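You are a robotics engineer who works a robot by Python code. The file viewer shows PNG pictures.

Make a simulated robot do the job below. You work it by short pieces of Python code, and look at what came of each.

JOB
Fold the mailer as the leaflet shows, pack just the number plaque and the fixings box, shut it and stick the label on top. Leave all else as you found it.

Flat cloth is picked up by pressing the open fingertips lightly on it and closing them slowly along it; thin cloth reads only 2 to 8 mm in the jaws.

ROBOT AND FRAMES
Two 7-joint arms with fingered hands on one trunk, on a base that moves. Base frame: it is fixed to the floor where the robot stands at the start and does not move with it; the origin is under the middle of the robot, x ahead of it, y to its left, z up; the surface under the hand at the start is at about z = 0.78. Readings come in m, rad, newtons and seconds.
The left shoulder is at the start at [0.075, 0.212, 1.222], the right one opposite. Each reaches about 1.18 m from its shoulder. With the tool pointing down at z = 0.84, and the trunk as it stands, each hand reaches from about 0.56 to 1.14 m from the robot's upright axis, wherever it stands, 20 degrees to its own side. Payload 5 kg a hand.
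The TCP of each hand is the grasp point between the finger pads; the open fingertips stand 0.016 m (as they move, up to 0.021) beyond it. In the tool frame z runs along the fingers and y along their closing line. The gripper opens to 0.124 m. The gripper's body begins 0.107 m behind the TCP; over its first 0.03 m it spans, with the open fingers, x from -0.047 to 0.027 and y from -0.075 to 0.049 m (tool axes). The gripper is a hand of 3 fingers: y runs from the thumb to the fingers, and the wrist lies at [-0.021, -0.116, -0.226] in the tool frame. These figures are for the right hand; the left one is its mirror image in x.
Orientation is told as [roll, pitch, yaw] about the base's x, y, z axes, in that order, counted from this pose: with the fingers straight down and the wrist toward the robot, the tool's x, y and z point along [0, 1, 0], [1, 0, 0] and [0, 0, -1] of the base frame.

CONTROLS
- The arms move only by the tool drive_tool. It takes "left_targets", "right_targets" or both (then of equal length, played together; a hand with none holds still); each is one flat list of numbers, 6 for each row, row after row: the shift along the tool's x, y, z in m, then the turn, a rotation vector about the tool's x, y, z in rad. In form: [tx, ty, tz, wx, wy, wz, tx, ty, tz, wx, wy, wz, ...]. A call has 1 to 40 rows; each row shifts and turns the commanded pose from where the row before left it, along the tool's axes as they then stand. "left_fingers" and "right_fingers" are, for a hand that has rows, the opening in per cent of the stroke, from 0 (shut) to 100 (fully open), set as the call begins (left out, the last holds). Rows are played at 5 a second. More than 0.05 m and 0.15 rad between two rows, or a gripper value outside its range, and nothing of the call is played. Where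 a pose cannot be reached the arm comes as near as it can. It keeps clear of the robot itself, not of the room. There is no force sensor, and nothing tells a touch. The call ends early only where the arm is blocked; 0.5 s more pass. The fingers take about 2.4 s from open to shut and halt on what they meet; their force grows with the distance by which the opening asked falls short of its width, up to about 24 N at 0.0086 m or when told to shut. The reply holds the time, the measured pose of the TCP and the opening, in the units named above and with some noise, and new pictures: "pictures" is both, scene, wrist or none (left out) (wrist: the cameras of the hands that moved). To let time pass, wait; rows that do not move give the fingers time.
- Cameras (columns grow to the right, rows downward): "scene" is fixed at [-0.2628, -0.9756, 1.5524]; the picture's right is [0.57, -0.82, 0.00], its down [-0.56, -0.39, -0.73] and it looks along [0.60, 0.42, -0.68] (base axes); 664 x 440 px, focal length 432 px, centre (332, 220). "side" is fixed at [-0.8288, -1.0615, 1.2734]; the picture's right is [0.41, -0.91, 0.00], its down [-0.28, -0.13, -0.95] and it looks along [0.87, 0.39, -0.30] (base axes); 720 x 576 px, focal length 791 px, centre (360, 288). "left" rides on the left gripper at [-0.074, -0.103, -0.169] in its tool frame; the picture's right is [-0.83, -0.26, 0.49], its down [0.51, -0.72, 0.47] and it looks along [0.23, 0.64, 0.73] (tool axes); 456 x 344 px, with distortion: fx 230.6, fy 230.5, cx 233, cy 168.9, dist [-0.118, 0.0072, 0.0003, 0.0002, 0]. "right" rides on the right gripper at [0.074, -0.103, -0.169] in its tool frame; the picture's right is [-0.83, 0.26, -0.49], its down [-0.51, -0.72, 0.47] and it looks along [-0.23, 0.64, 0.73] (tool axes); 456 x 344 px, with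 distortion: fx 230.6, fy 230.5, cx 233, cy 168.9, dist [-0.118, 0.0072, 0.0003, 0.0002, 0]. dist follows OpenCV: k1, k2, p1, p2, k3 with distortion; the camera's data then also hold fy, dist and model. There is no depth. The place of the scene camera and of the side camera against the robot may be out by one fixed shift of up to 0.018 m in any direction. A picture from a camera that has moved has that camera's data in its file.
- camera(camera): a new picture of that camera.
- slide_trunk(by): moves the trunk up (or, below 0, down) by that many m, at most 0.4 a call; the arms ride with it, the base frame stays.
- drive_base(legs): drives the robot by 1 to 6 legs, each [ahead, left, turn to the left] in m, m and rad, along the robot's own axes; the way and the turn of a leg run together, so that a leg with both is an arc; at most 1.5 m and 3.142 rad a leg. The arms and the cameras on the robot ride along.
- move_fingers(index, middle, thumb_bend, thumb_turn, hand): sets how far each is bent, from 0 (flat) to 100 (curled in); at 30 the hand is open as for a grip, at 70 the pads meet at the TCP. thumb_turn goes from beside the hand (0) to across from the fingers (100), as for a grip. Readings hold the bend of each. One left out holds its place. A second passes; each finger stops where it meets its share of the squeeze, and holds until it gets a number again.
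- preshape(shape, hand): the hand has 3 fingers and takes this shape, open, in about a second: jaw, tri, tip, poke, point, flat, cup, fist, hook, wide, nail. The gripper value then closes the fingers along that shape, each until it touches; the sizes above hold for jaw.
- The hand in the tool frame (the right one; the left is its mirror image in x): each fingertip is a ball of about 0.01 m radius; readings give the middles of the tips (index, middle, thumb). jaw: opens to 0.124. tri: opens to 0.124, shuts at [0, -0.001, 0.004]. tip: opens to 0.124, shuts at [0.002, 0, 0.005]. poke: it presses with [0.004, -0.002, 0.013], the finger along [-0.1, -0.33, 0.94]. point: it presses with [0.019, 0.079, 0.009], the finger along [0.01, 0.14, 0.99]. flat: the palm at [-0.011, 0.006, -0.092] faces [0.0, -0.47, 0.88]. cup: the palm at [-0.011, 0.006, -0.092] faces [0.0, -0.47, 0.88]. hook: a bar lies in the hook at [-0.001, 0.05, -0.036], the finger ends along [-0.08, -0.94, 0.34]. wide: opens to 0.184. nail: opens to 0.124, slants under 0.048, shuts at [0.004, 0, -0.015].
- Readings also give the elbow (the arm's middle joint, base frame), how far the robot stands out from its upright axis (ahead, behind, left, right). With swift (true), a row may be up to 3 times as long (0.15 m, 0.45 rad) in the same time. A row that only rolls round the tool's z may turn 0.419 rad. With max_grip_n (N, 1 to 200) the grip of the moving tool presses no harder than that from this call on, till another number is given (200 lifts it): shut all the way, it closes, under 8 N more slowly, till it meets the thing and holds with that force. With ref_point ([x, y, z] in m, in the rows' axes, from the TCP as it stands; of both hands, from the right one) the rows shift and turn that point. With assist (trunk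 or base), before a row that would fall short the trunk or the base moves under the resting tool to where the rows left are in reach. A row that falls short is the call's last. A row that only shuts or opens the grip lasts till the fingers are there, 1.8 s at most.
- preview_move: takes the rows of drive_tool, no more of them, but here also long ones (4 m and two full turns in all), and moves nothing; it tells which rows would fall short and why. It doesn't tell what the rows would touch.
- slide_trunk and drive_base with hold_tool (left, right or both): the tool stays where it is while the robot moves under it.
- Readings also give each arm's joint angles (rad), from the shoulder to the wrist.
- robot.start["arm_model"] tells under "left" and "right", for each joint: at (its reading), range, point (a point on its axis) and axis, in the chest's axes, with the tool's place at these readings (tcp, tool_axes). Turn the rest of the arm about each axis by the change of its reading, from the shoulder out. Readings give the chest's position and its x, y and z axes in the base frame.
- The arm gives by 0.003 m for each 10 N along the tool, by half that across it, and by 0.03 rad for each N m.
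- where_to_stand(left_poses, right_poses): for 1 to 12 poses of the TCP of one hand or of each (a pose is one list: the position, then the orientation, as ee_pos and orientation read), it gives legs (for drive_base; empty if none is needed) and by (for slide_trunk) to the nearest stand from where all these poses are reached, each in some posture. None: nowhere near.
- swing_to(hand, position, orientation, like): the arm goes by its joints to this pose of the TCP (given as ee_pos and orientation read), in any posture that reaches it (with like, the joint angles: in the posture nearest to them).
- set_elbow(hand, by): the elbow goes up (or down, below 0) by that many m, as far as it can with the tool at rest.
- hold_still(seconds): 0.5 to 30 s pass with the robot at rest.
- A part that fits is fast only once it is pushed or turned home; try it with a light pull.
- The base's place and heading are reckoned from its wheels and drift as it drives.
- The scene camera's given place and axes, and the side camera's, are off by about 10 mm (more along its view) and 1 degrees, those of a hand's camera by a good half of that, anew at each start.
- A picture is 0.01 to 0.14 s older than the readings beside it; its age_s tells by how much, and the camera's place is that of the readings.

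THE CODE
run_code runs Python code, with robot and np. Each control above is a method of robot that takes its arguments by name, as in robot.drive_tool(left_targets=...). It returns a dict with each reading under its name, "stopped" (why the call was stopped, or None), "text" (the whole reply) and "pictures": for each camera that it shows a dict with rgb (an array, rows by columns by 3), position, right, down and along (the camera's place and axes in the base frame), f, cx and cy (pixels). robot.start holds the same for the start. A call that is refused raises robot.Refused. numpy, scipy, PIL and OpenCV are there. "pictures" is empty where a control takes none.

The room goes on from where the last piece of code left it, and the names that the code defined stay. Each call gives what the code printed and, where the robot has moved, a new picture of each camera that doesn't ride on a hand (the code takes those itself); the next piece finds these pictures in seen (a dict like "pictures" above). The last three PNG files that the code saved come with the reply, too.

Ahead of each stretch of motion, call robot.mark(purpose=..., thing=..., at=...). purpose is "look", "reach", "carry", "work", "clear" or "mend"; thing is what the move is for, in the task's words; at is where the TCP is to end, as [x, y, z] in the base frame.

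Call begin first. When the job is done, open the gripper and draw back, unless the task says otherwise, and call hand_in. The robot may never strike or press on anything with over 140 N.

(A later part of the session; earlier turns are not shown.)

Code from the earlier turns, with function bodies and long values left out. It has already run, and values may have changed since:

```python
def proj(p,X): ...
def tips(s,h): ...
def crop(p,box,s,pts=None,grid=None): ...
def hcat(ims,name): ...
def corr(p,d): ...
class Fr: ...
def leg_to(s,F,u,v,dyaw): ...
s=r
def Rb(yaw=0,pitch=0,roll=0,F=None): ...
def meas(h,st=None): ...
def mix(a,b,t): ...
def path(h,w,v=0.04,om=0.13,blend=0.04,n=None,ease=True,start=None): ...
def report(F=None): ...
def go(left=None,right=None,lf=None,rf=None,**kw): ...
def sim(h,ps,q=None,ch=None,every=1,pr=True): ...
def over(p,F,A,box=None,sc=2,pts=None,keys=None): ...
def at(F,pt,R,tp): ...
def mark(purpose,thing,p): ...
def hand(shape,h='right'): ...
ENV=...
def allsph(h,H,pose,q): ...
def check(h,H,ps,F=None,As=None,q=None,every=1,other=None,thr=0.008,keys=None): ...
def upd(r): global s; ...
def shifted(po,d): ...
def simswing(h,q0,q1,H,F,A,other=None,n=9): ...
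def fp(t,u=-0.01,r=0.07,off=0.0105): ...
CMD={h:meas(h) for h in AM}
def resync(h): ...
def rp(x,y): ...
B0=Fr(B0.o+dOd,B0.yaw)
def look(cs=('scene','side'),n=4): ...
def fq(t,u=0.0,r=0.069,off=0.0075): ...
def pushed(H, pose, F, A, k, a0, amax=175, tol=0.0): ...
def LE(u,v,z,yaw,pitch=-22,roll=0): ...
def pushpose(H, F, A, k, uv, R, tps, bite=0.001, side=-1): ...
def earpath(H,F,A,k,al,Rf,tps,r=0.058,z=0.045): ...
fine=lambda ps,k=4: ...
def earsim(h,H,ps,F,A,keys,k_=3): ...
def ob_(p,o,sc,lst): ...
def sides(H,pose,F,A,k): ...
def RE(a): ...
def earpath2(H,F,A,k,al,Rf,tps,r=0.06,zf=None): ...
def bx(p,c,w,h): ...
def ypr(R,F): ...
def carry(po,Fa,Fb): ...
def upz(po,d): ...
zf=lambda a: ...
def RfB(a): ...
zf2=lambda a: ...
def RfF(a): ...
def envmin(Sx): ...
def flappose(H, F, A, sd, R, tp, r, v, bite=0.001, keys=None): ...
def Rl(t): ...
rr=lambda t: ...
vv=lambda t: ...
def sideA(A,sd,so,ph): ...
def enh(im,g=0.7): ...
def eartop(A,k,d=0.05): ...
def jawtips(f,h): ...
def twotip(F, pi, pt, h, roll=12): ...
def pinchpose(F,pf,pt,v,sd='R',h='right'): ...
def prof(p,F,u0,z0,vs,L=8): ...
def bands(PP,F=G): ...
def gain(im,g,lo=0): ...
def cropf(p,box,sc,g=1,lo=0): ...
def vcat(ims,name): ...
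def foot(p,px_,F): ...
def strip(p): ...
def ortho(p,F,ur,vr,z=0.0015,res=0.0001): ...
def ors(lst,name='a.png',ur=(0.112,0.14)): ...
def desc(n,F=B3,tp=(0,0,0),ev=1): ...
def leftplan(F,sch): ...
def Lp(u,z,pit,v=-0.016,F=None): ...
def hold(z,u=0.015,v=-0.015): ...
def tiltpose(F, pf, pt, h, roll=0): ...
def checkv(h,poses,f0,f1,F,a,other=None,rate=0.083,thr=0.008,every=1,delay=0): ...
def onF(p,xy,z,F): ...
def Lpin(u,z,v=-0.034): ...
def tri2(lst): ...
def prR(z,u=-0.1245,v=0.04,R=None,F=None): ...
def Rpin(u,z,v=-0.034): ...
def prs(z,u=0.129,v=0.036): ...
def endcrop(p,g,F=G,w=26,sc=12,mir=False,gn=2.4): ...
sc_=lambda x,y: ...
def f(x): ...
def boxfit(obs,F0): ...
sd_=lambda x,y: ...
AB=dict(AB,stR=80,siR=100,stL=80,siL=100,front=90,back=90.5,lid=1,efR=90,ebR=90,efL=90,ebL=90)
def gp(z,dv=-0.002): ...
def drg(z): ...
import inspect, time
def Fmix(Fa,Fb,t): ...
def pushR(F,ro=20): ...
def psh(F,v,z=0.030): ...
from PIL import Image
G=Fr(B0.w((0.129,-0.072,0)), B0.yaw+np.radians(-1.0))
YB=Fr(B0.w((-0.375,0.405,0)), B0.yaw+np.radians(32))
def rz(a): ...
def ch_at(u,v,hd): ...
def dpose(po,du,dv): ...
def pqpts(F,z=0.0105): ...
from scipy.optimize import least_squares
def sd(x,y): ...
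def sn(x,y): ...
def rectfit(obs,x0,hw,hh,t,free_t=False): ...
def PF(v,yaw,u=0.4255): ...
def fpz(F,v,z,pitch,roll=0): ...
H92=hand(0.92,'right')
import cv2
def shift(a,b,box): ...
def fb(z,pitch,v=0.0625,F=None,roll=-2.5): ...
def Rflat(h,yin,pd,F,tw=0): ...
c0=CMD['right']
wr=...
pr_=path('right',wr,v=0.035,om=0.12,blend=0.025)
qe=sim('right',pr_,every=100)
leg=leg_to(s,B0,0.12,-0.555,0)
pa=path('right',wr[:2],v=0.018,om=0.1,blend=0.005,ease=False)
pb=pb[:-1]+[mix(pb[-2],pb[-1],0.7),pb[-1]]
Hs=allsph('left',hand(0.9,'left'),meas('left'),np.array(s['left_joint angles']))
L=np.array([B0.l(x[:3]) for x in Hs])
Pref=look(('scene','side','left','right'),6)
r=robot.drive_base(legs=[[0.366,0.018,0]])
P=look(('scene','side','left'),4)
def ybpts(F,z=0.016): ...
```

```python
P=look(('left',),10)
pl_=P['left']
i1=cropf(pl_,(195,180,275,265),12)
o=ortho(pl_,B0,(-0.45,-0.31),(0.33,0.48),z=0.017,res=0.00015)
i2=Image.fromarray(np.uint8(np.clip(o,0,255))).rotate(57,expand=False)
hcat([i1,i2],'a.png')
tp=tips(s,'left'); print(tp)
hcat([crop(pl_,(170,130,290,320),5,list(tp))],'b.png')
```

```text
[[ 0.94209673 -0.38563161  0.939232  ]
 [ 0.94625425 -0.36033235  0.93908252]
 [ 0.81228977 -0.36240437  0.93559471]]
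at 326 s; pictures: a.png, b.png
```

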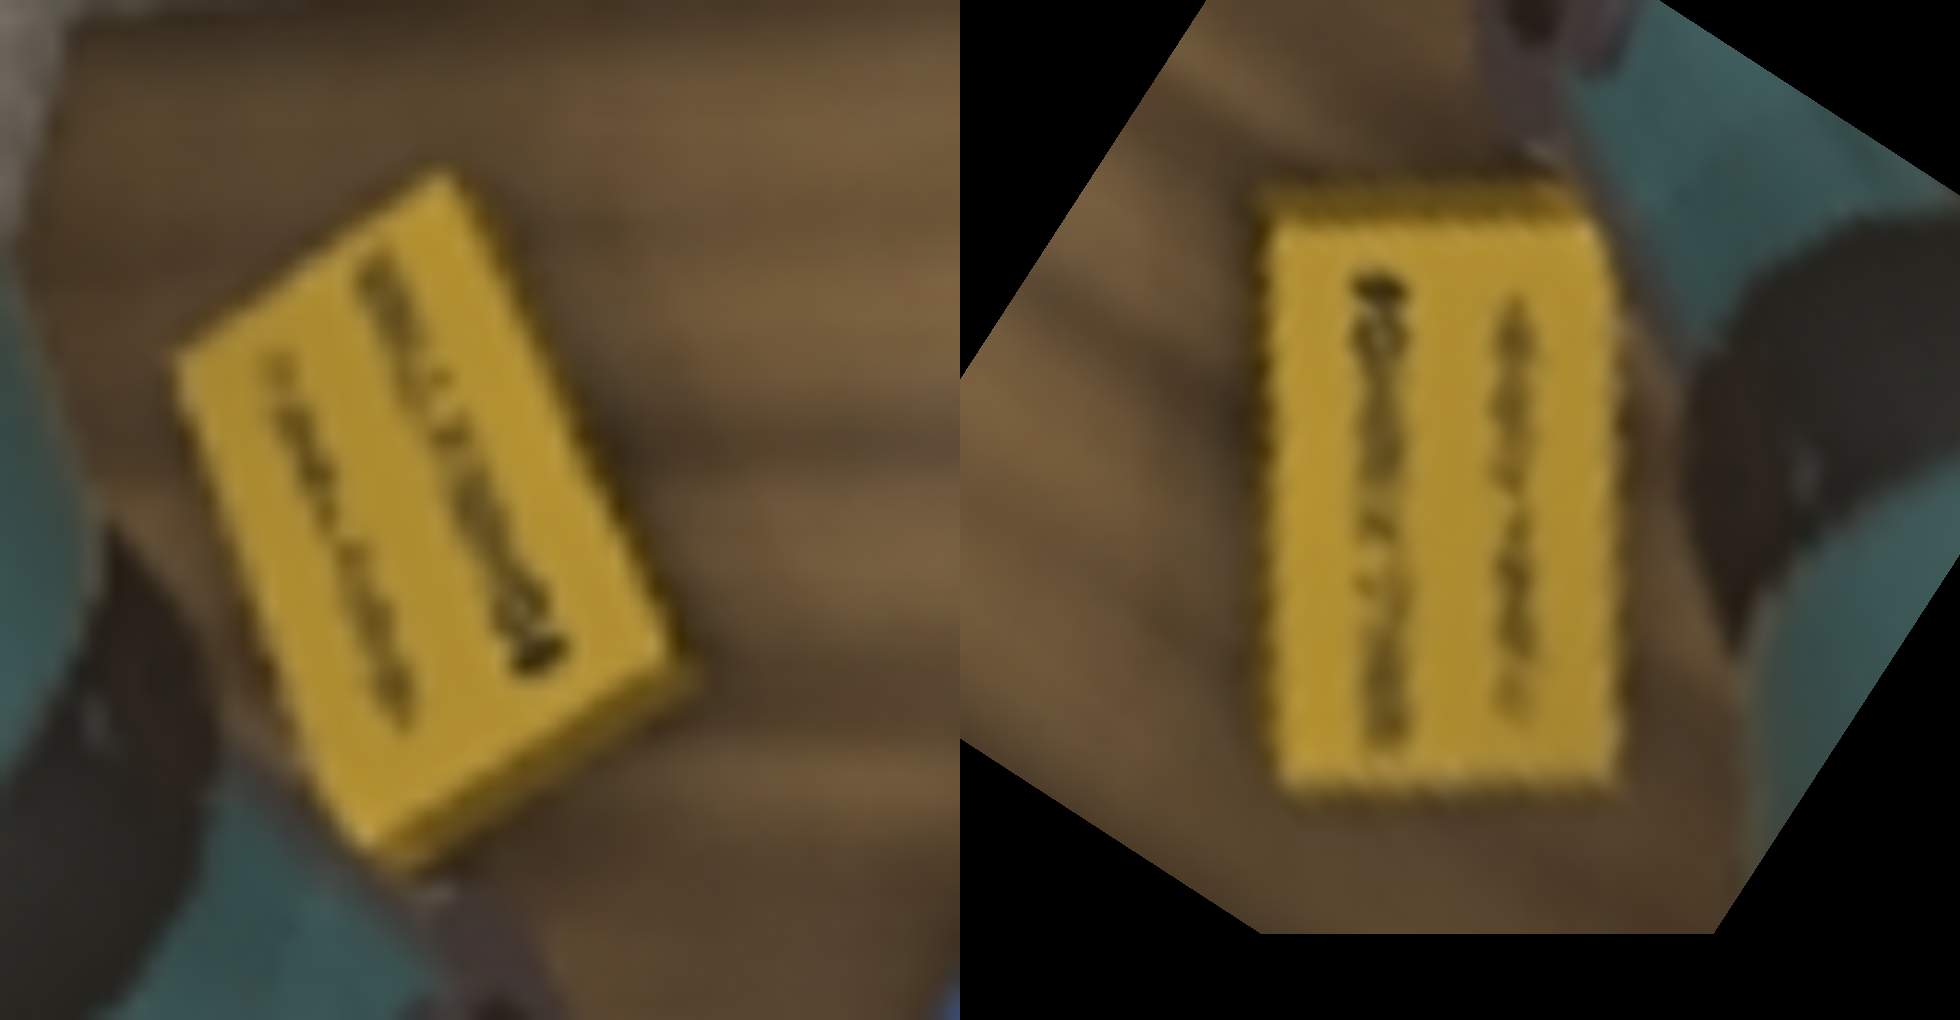

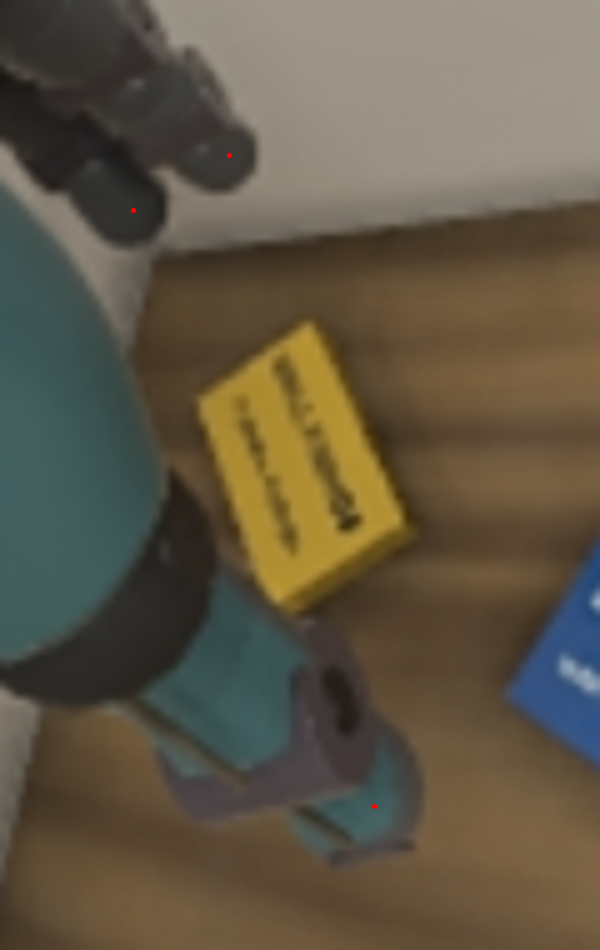

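```python
def lc(x,y): return (195+x/12-0.5,180+y/12-0.5)
obs=[(pl_,(1,1,1),lc(445,168)),(pl_,(1,-1,1),lc(678,655)),(pl_,(-1,-1,1),lc(362,858)),(pl_,(-1,1,1),lc(168,357)),(pl_,(1,-1,0),lc(705,692)),(pl_,(-1,-1,0),lc(400,888))]
def f(x):
    F=Fr(B0.w((x[0],x[1],0)),B0.yaw+x[2])
    return np.concatenate([np.array(proj(p,F.w((a*x[3],b*x[4],c*x[5]))))[:2].ravel()-np.array(q) for p,(a,b,c),q in obs])
r_=least_squares(f,[-0.375,0.41,0.55,0.026,0.043,0.016]); print(r_.x.round(4),np.degrees(r_.x[2]),r_.fun.round(1))
YB=Fr(B0.w((r_.x[0],r_.x[1],0)),B0.yaw+r_.x[2]); yb=r_.x[3:]*[2,2,1]
for q in [(603/3,543/3),(1368/3,447/3),(530/3,820/3),(485/3,1030/3)]: print(onF(pl_,q,0,B0))
for q in [(880/3,705/3),(1050/3,803/3),(982/3,927/3),(812/3,805/3)]: print(onF(pl_,q,0.016,B0))
H90L=hand(0.9,'left')
ii,mm,tt=jawtips(0.8,'left'); print(ii,mm,tt)
def gy(z,v=0,p=-0.8,u=0): return at(YB,(u,v,z),Rb(0,p,0,YB),(0.002,0,0.004))
wl=[gy(0.07,-0.004,1),gy(0.035),gy(0.0118)]
pl=path('left',wl,v=0.03,om=0.1,blend=0.02)
ENV['wallB']=([-1,0.505,-1],[2,0.6,2])
check('left',H90L,pl,G,AB,thr=0.04)
```

```text
[-0.3859  0.4137  0.5955  0.0253  0.0439  0.0111] 34.11818849860282 [-0.3  0.  -0.3  0.4 -0.3  0.5  0.5 -0.1  0.5 -0.6  0.1 -0.3]
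[-0.4785  0.5046  0.    ]
[-0.0521  0.5053  0.    ]
[-0.48    0.3204  0.    ]
[-0.4757  0.2088  0.    ]
[-0.2723  0.3904  0.016 ]
[-0.2012  0.3511  0.016 ]
[-0.2264  0.3035  0.016 ]
[-0.3007  0.3442  0.016 ]
[-0.0088  0.0588  0.0042] [0.016  0.0596 0.005 ] [-0.     -0.0598  0.0024]
0  m0.63 q [ 1.3  0.4 -0.5  1.3  0.3 -1.4  0.7] el [-0.33 -0.17  0.25] {}
1  m0.67 q [ 1.3  0.4 -0.5  1.2  0.3 -1.3  0.7] el [-0.33 -0.16  0.25] {}
2  m0.73 q [ 1.3  0.4 -0.5  1.1  0.3 -1.3  0.7] el [-0.32 -0.16  0.26] {}
3  m0.78 q [ 1.4  0.4 -0.5  1.   0.3 -1.2  0.7] el [-0.32 -0.15  0.26] {}
4  m0.79 q [ 1.4  0.4 -0.5  0.9  0.3 -1.2  0.7] el [-0.31 -0.14  0.27] {}
5  m0.76 q [ 1.4  0.4 -0.5  0.8  0.3 -1.1  0.6] el [-0.3  -0.13  0.27] {}
6  m0.70 q [ 1.4  0.3 -0.5  0.7  0.3 -1.1  0.6] el [-0.29 -0.13  0.27] {'table': (11, 9)}
7  m0.67 q [ 1.4  0.3 -0.5  0.7  0.3 -1.   0.6] el [-0.29 -0.13  0.27] {'table': (0, 9)}
at 326 s; pictures: none, as the robot has not moved
```

```python
wl=[gy(0.075,-0.006,1),gy(0.03)]
pl=path('left',wl,v=0.03,om=0.1,blend=0.02)
mark('reach','fixings box',wl[-1][0])
r=go(left=pl)
report(YB)
P=look(('left',),8); pl2=P['left']
o=ortho(pl2,YB,(-0.04,0.04),(-0.06,0.06),z=0.011,res=0.00015)
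i2=Image.fromarray(np.uint8(np.clip(o,0,255)))
hcat([crop(pl2,(150,100,330,320),5,ybpts(YB,0.011)+list(tips(s,'left'))),i2.rotate(90,expand=True)],'a.png')
```

```text
left tcp [ 0.0012 -0.0007  0.0346] err [-0.8 -0.7  0.6] rot [ 0.002 -0.003 -0.001] w 0.1132 elbow [-0.29 -0.13  0.27] q [1.384, 0.346, -0.525, 0.768, 0.262, -1.087, 0.632]
   tips [[0.0111, 0.064, 0.0288], [-0.0145, 0.0654, 0.0285], [0.0019, -0.0676, 0.0314]] [34.0, 34.0, 33.0, 98.0]
right tcp [ 0.4803 -0.5884  0.3112] err [ 0.2  0.2 -0.2] rot [0. 0. 0.] w 0.1153 elbow [ 0.76 -0.26  0.49] q [1.871, 1.361, -1.459, 2.098, 1.084, -0.866, 1.255]
   tips [[0.5121, -0.5342, 0.3137], [0.5321, -0.5433, 0.3059], [0.4371, -0.6398, 0.3026]] [34.0, 33.0, 34.0, 98.0]
at 329 s; pictures: scene, side, a.png
```

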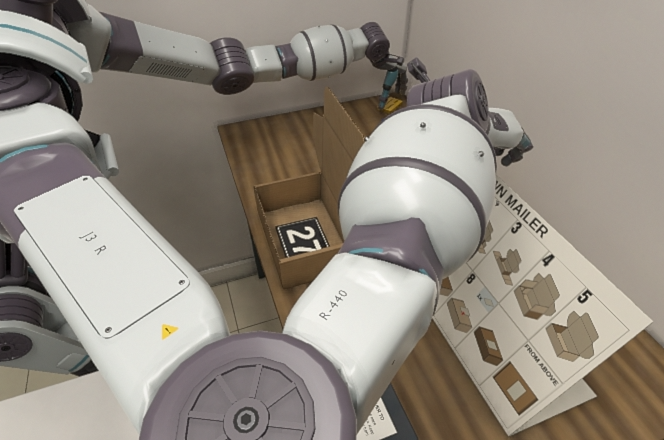

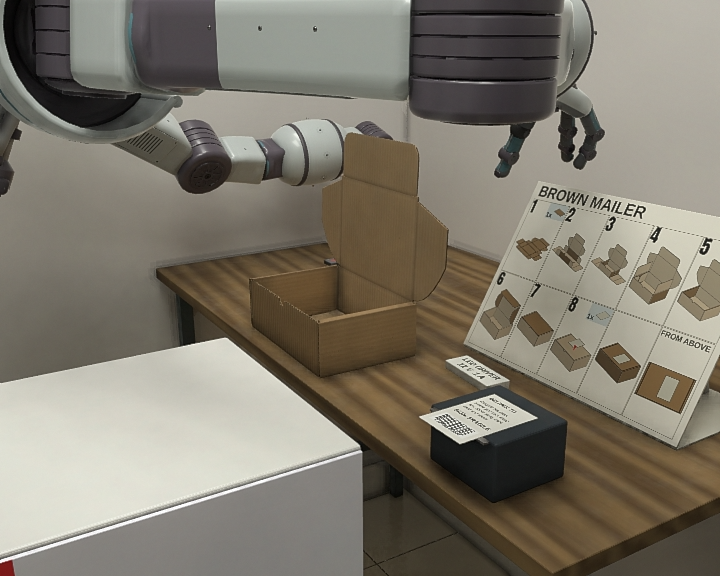

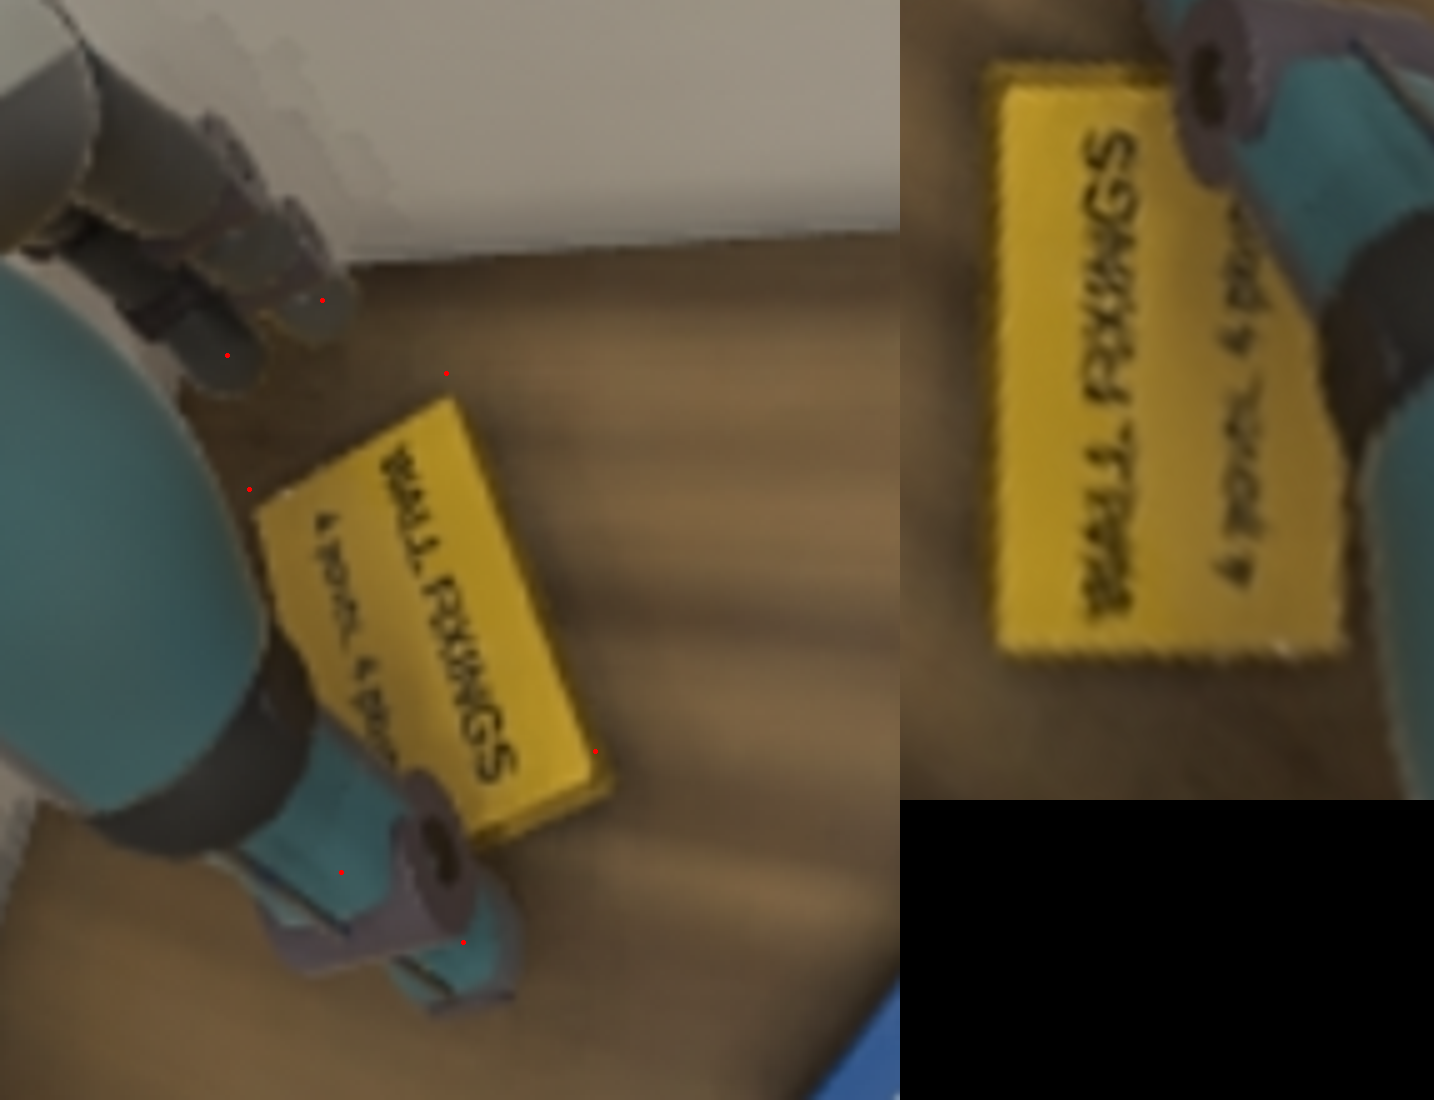

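```python
YB=Fr(YB.w((0,-0.0035,0)),YB.yaw)
ga=gy(0.0115,0,0.5); gb=gy(0.0085,0,0.5)
mark('reach','fixings box',gb[0])
r=go(left=[mix(CMD['left'],ga,t) for t in (0.35,0.7,0.92)]+[ga],lf=80)
report(YB)
r=go(left=[mix(ga,gb,0.6),gb,gb,gb,gb],lf=50,max_grip_n=9)
report(YB)
P=look(('left',),3); pl2=P['left']
hcat([crop(pl2,(150,100,330,320),5,ybpts(YB,0.011)+list(tips(s,'left')))],'a.png')
```

```text
left tcp [ 0.0019 -0.002   0.0174] err [-0.1 -1.9  1.9] rot [-0.003 -0.     0.   ] w 0.1022 elbow [-0.3  -0.14  0.26] q [1.358, 0.344, -0.527, 0.771, 0.241, -1.056, 0.653]
   tips [[0.0098, 0.0564, 0.0116], [-0.0145, 0.0561, 0.0126], [0.0026, -0.0608, 0.0131]] [38.0, 39.0, 37.0, 99.0]
right tcp [ 0.4804 -0.5851  0.3113] err [ 0.3 -0.  -0.1] rot [0. 0. 0.] w 0.1153 elbow [ 0.76 -0.26  0.49] q [1.871, 1.361, -1.459, 2.098, 1.084, -0.866, 1.255]
   tips [[0.5122, -0.5309, 0.3138], [0.5322, -0.54, 0.306], [0.4372, -0.6365, 0.3027]] [34.0, 33.0, 34.0, 98.0]
left tcp [ 0.0017 -0.0011  0.0151] err [-0.3 -1.   2.6] rot [-0.003  0.    -0.002] w 0.0824 elbow [-0.29 -0.14  0.26] q [1.358, 0.344, -0.527, 0.768, 0.241, -1.051, 0.651]
   tips [[0.0102, 0.0477, 0.0103], [-0.0144, 0.0488, 0.01], [0.002, -0.0534, 0.0105]] [45.0, 45.0, 43.0, 99.0]
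right tcp [ 0.4803 -0.5856  0.3113] err [ 0.2 -0.5 -0.1] rot [ 0.002 -0.001  0.   ] w 0.1153 elbow [ 0.76 -0.26  0.49] q [1.871, 1.361, -1.459, 2.098, 1.084, -0.866, 1.255]
   tips [[0.512, -0.5314, 0.3139], [0.5321, -0.5405, 0.3061], [0.4371, -0.637, 0.3025]] [34.0, 33.0, 34.0, 98.0]
at 331 s; pictures: scene, side, a.png
```

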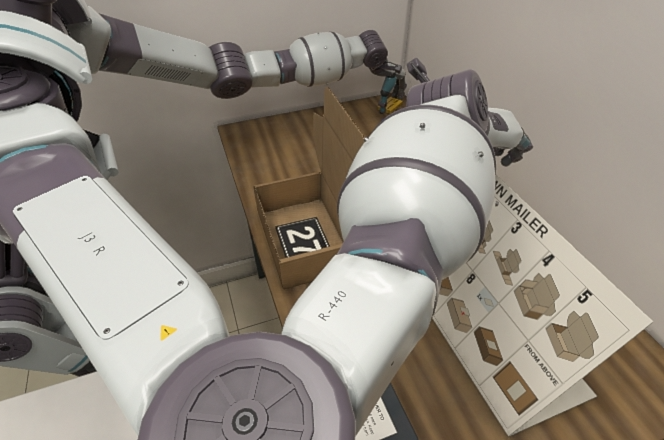

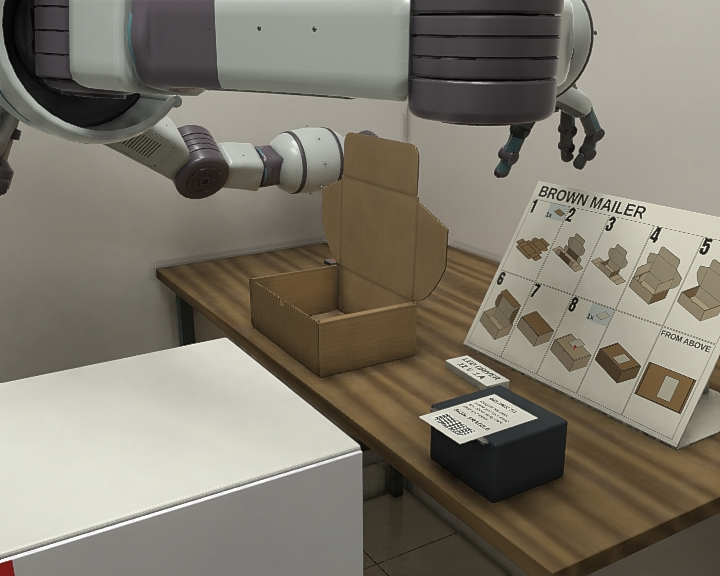

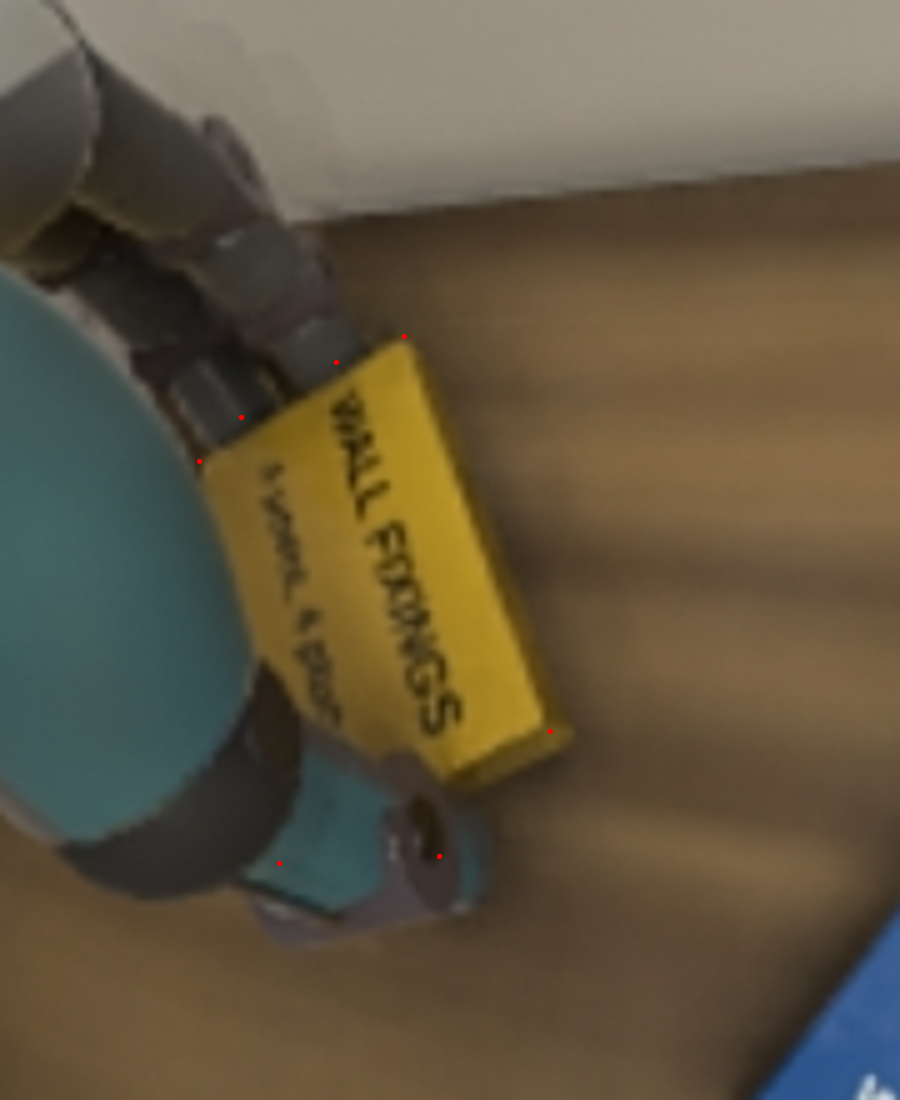

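```python
mark('carry','fixings box',upz(gb,0.025)[0])
r=go(left=[upz(gb,d) for d in (0.003,0.008,0.016,0.025)])
report(YB)
pl3=look(('left',),3)['left']
print(shift(pl2,pl3,(210,175,250,250)))
hcat([crop(pl3,(150,100,330,320),5,list(tips(s,'left')))],'a.png')
```

```text
left tcp [ 0.0011 -0.0017  0.0358] err [-0.9 -1.6 -1.7] rot [-0.003 -0.     0.   ] w 0.0823 elbow [-0.3  -0.14  0.26] q [1.358, 0.356, -0.52, 0.819, 0.244, -1.098, 0.649]
   tips [[0.009, 0.0466, 0.0302], [-0.0151, 0.0482, 0.0307], [0.0015, -0.054, 0.0312]] [45.0, 45.0, 42.0, 99.0]
right tcp [ 0.4803 -0.5847  0.3112] err [ 0.2  0.4 -0.2] rot [0. 0. 0.] w 0.1153 elbow [ 0.76 -0.26  0.49] q [1.873, 1.361, -1.459, 2.1, 1.086, -0.866, 1.255]
   tips [[0.5121, -0.5305, 0.3137], [0.5321, -0.5396, 0.3059], [0.4371, -0.6361, 0.3026]] [34.0, 33.0, 34.0, 98.0]
(array([ 0.35, -0.15], dtype=float32), 0.94)
at 333 s; pictures: scene, side, a.png
```

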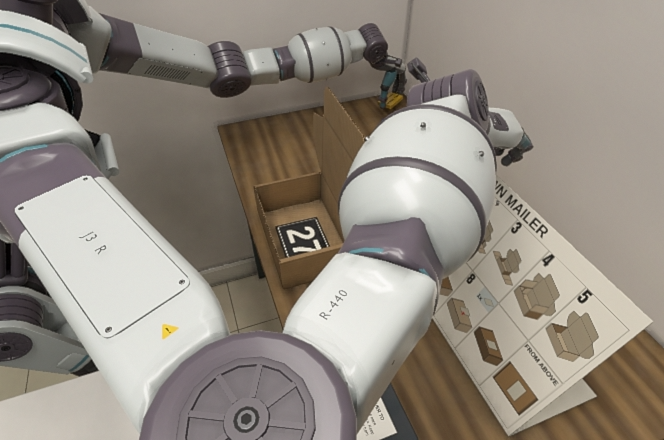

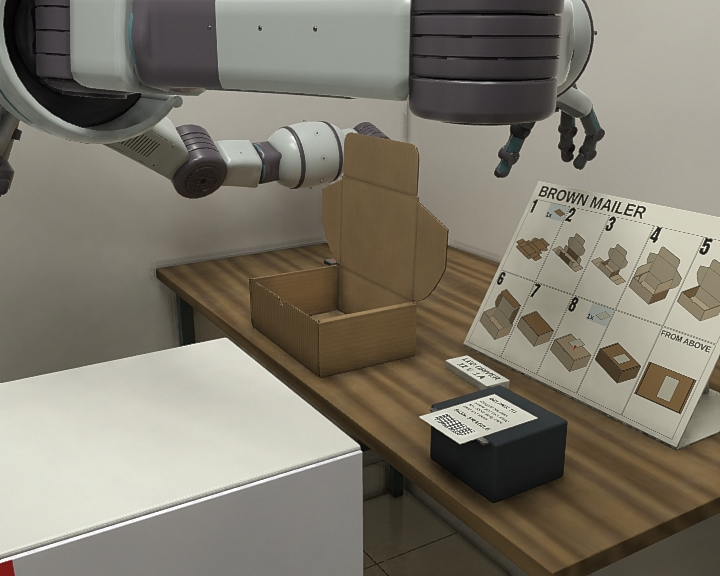

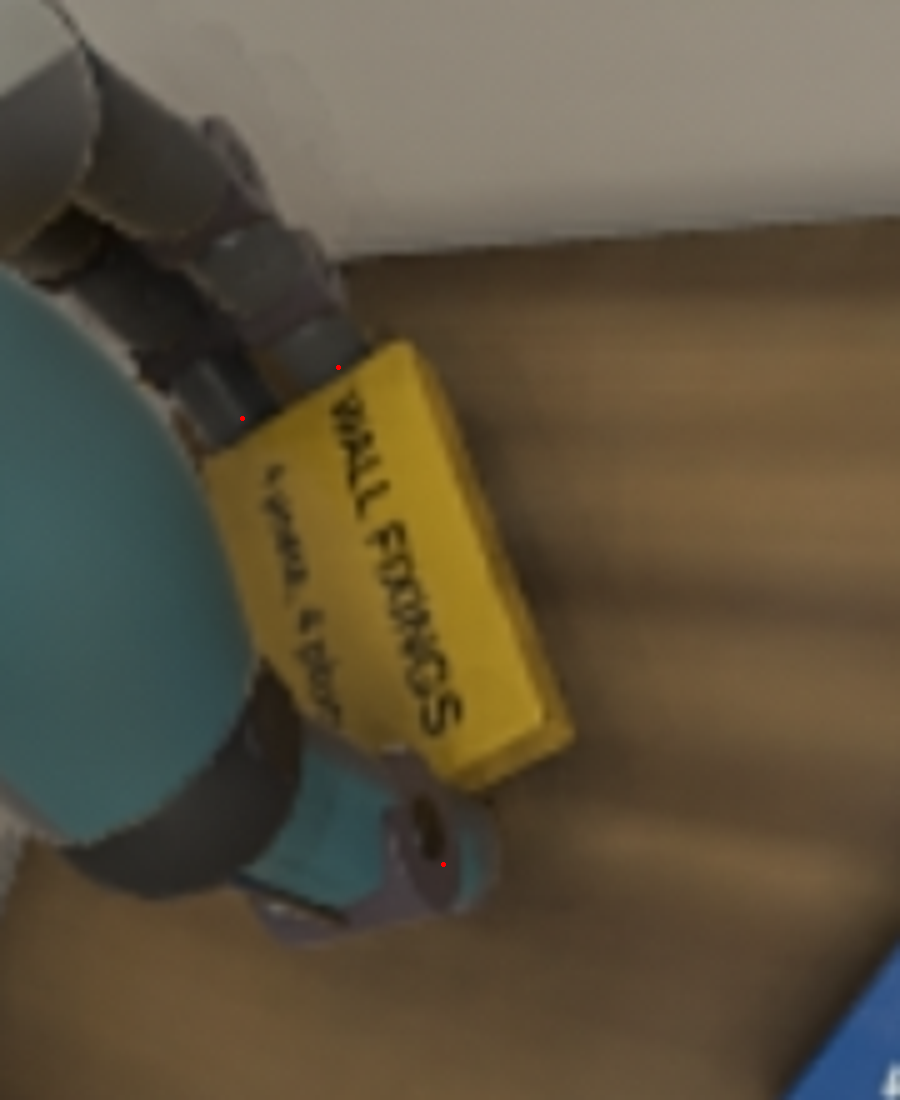

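```python
wl=[gy(0.07,-0.01,0.5),at(B0,(-0.30,0.35,0.135),Rb(22,0.5,0,B0),(0,0,0))]
pl=path('left',wl,v=0.028,om=0.1,blend=0.03)
sim('left',pl,every=100)
mark('carry','fixings box',wl[-1][0])
r=go(left=pl)
leg=leg_to(s,B0,0.185,-0.905,7.3); print(leg)
mark('carry','fixings box',dpose(wl[-1],0.072,-0.367)[0])
r=robot.drive_base(legs=[[leg[0],leg[1],0]]); upd(r)
print(r['stopped'], s['robot x, y, heading'], B0.l(np.array(list(s['robot x, y, heading'][:2])+[0.78])), np.degrees(s['robot x, y, heading'][2]-B0.yaw))
resync('left'); resync('right')
report(B0)
P=look(('scene','side','left','right'),4)
print(shift(pl2,P['left'],(210,175,250,250)))
hcat([over(P['left'],G,AB,sc=2),over(P['right'],G,AB,sc=2)],'c.png')
```

```text
0 e0.000 q [ 1.36  0.37 -0.52  0.86  0.25 -1.13  0.65] marg 0.77 el [-0.31 -0.14  0.26] wr [-0.33  0.3   0.28]
6 e0.000 q [ 1.25  0.46 -0.51  1.32  0.37 -1.37  0.56] marg 0.64 el [-0.34 -0.19  0.23] wr [-0.28  0.23  0.36]
[-2.9038917597417067, 1.1598285479720534, 7.170145718226303]
Traceback (most recent call last):
  File "code239", line 8, in <module>
    r=robot.drive_base(legs=[[leg[0],leg[1],0]]); upd(r)
Refused: -2.9038917597417067 is not a number from -1.5 to 1.5
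at 335 s; pictures: scene, side
```

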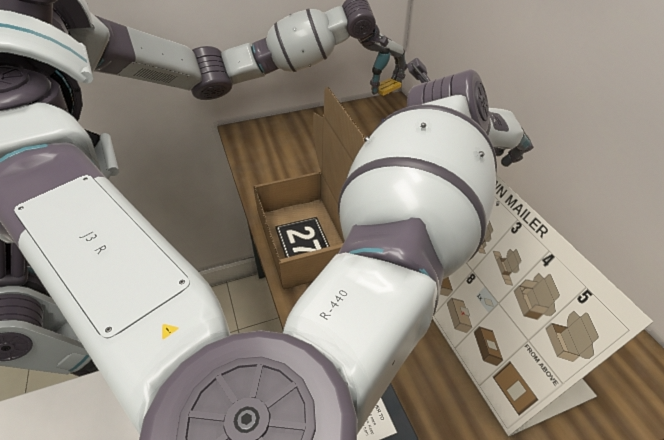

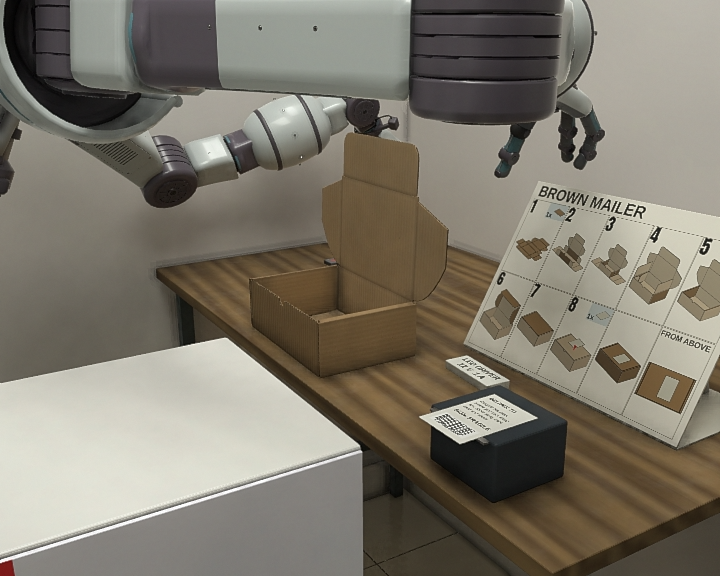

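```python
mark('carry','fixings box',dpose(wl[-1],0.066,-0.367)[0])
r=robot.drive_base(legs=[[-0.364,-0.016,0]]); upd(r)
print(r['stopped'], s['robot x, y, heading'], B0.l(np.array(list(s['robot x, y, heading'][:2])+[0.78])), np.degrees(s['robot x, y, heading'][2]-B0.yaw))
resync('left'); resync('right')
report(B0)
P=look(('scene','side','left','right'),4)
print(shift(pl2,P['left'],(210,175,250,250)))
hcat([over(P['left'],G,AB,sc=2),over(P['right'],G,AB,sc=2)],'c.png')
hcat([over(Pref['left'],G,AB,sc=2),over(Pref['right'],G,AB,sc=2)],'b.png')
```

```text
None [-0.4301, -0.0516, -0.461] [ 0.17565297 -0.89630588  0.        ] 7.611989635874675
left tcp [-0.2391 -0.0092  0.1376] err [0. 0. 0.] rot [0. 0. 0.] w 0.0813 elbow [-0.28 -0.54  0.23] q [1.258, 0.475, -0.534, 1.328, 0.384, -1.367, 0.586]
   tips [[-0.25, 0.0385, 0.1329], [-0.2716, 0.0299, 0.1332], [-0.2203, -0.0585, 0.1328]] [45.0, 45.0, 43.0, 100.0]
right tcp [ 0.4041 -0.1585  0.3113] err [0. 0. 0.] rot [0. 0. 0.] w 0.1153 elbow [ 0.82 -0.62  0.49] q [1.871, 1.361, -1.459, 2.098, 1.084, -0.866, 1.255]
   tips [[0.4, -0.0958, 0.3139], [0.4217, -0.0922, 0.306], [0.3972, -0.2253, 0.3026]] [34.0, 33.0, 34.0, 98.0]
(array([0.05, 0.22], dtype=float32), 0.898)
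at 338 s; pictures: scene, side, c.png, b.png
```

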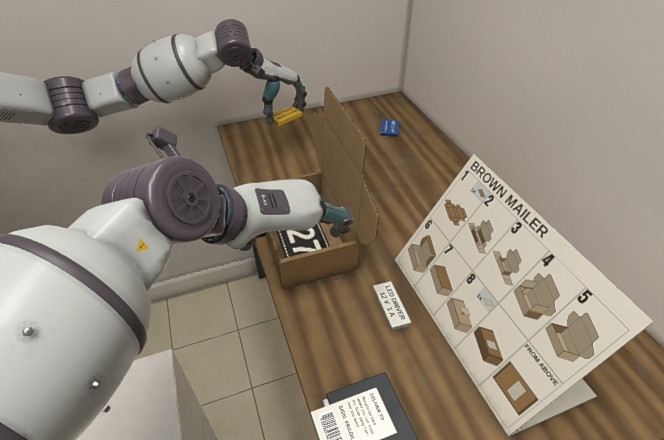

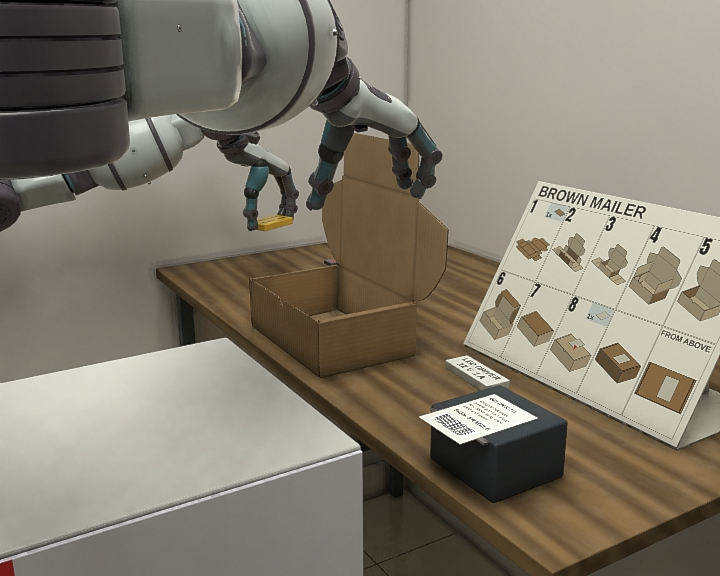

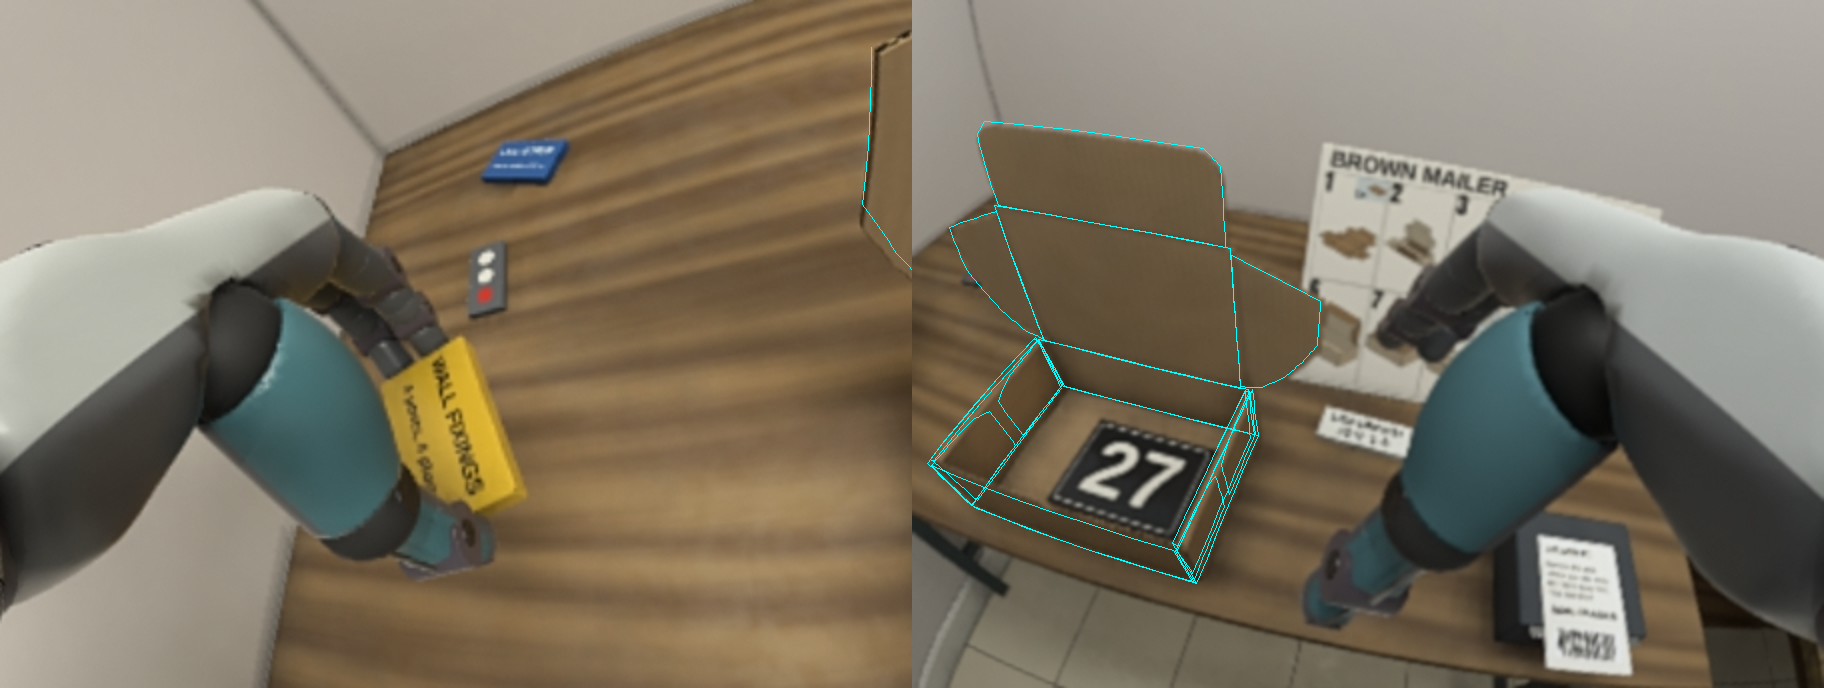

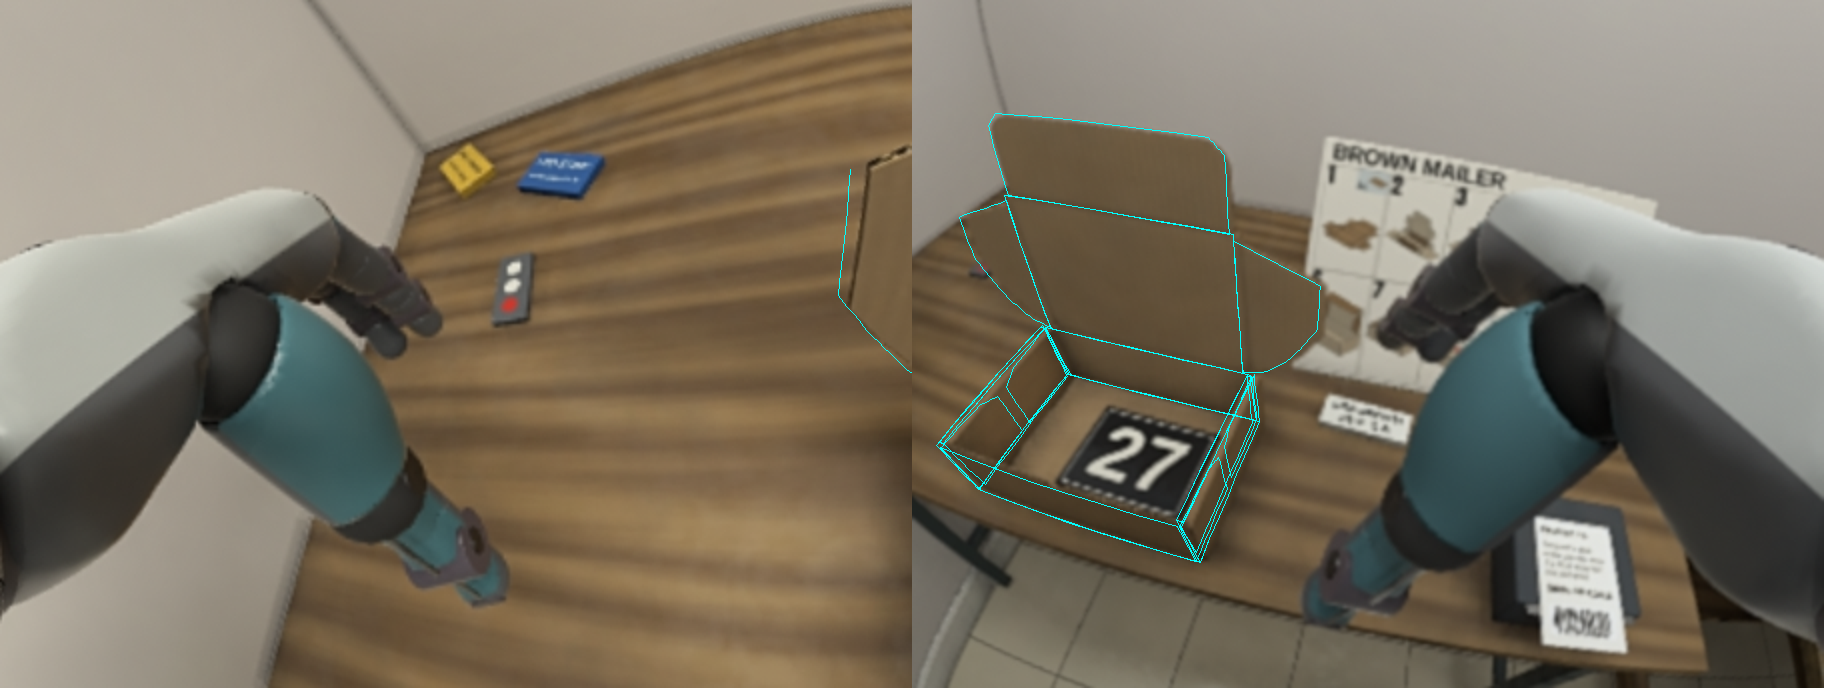

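```python
def oshift(a,b,ur,vr,z,res=0.0004):
    A=np.float32(ortho(a,B0,ur,vr,z,res).mean(2)); Bm=np.float32(ortho(b,B0,ur,vr,z,res).mean(2))
    W=np.eye(2,3,dtype=np.float32)
    cc,W=cv2.findTransformECC(A,Bm,W,cv2.MOTION_TRANSLATION,(3,300,1e-6),None,7)
    return (W[:,2]*res*1000).round(1),round(cc,3)
print('plaque',oshift(Pref['right'],P['right'],(0.09,0.20),(-0.12,-0.03),0.0125))
print('led',oshift(Pref['right'],P['right'],(0.32,0.39),(0.0,0.08),0.018))
print('label',oshift(Pref['right'],P['right'],(0.56,0.66),(-0.19,-0.06),0.07))
print('remote',oshift(Pref['left'],P['left'],(-0.31,-0.24),(0.13,0.25),0.008))
print('blue',oshift(Pref['left'],P['left'],(-0.31,-0.18),(0.28,0.41),0.012))
o=ortho(P['right'],G,(-0.14,0.14),(-0.1,0.1),0.0125,0.0003)
im=Image.fromarray(np.uint8(np.clip(o,0,255))); print(im.size)
o2=ortho(P['scene'],G,(-0.14,0.14),(-0.1,0.1),0.0125,0.0003)
hcat([im,Image.fromarray(np.uint8(np.clip(o2,0,255)))],'a.png')
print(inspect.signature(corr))
```

```text
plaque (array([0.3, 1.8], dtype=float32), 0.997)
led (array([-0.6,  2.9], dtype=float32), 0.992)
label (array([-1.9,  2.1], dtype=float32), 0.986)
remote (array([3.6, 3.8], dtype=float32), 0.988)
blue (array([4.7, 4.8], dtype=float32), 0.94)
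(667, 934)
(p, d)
at 338 s; pictures: a.png
```

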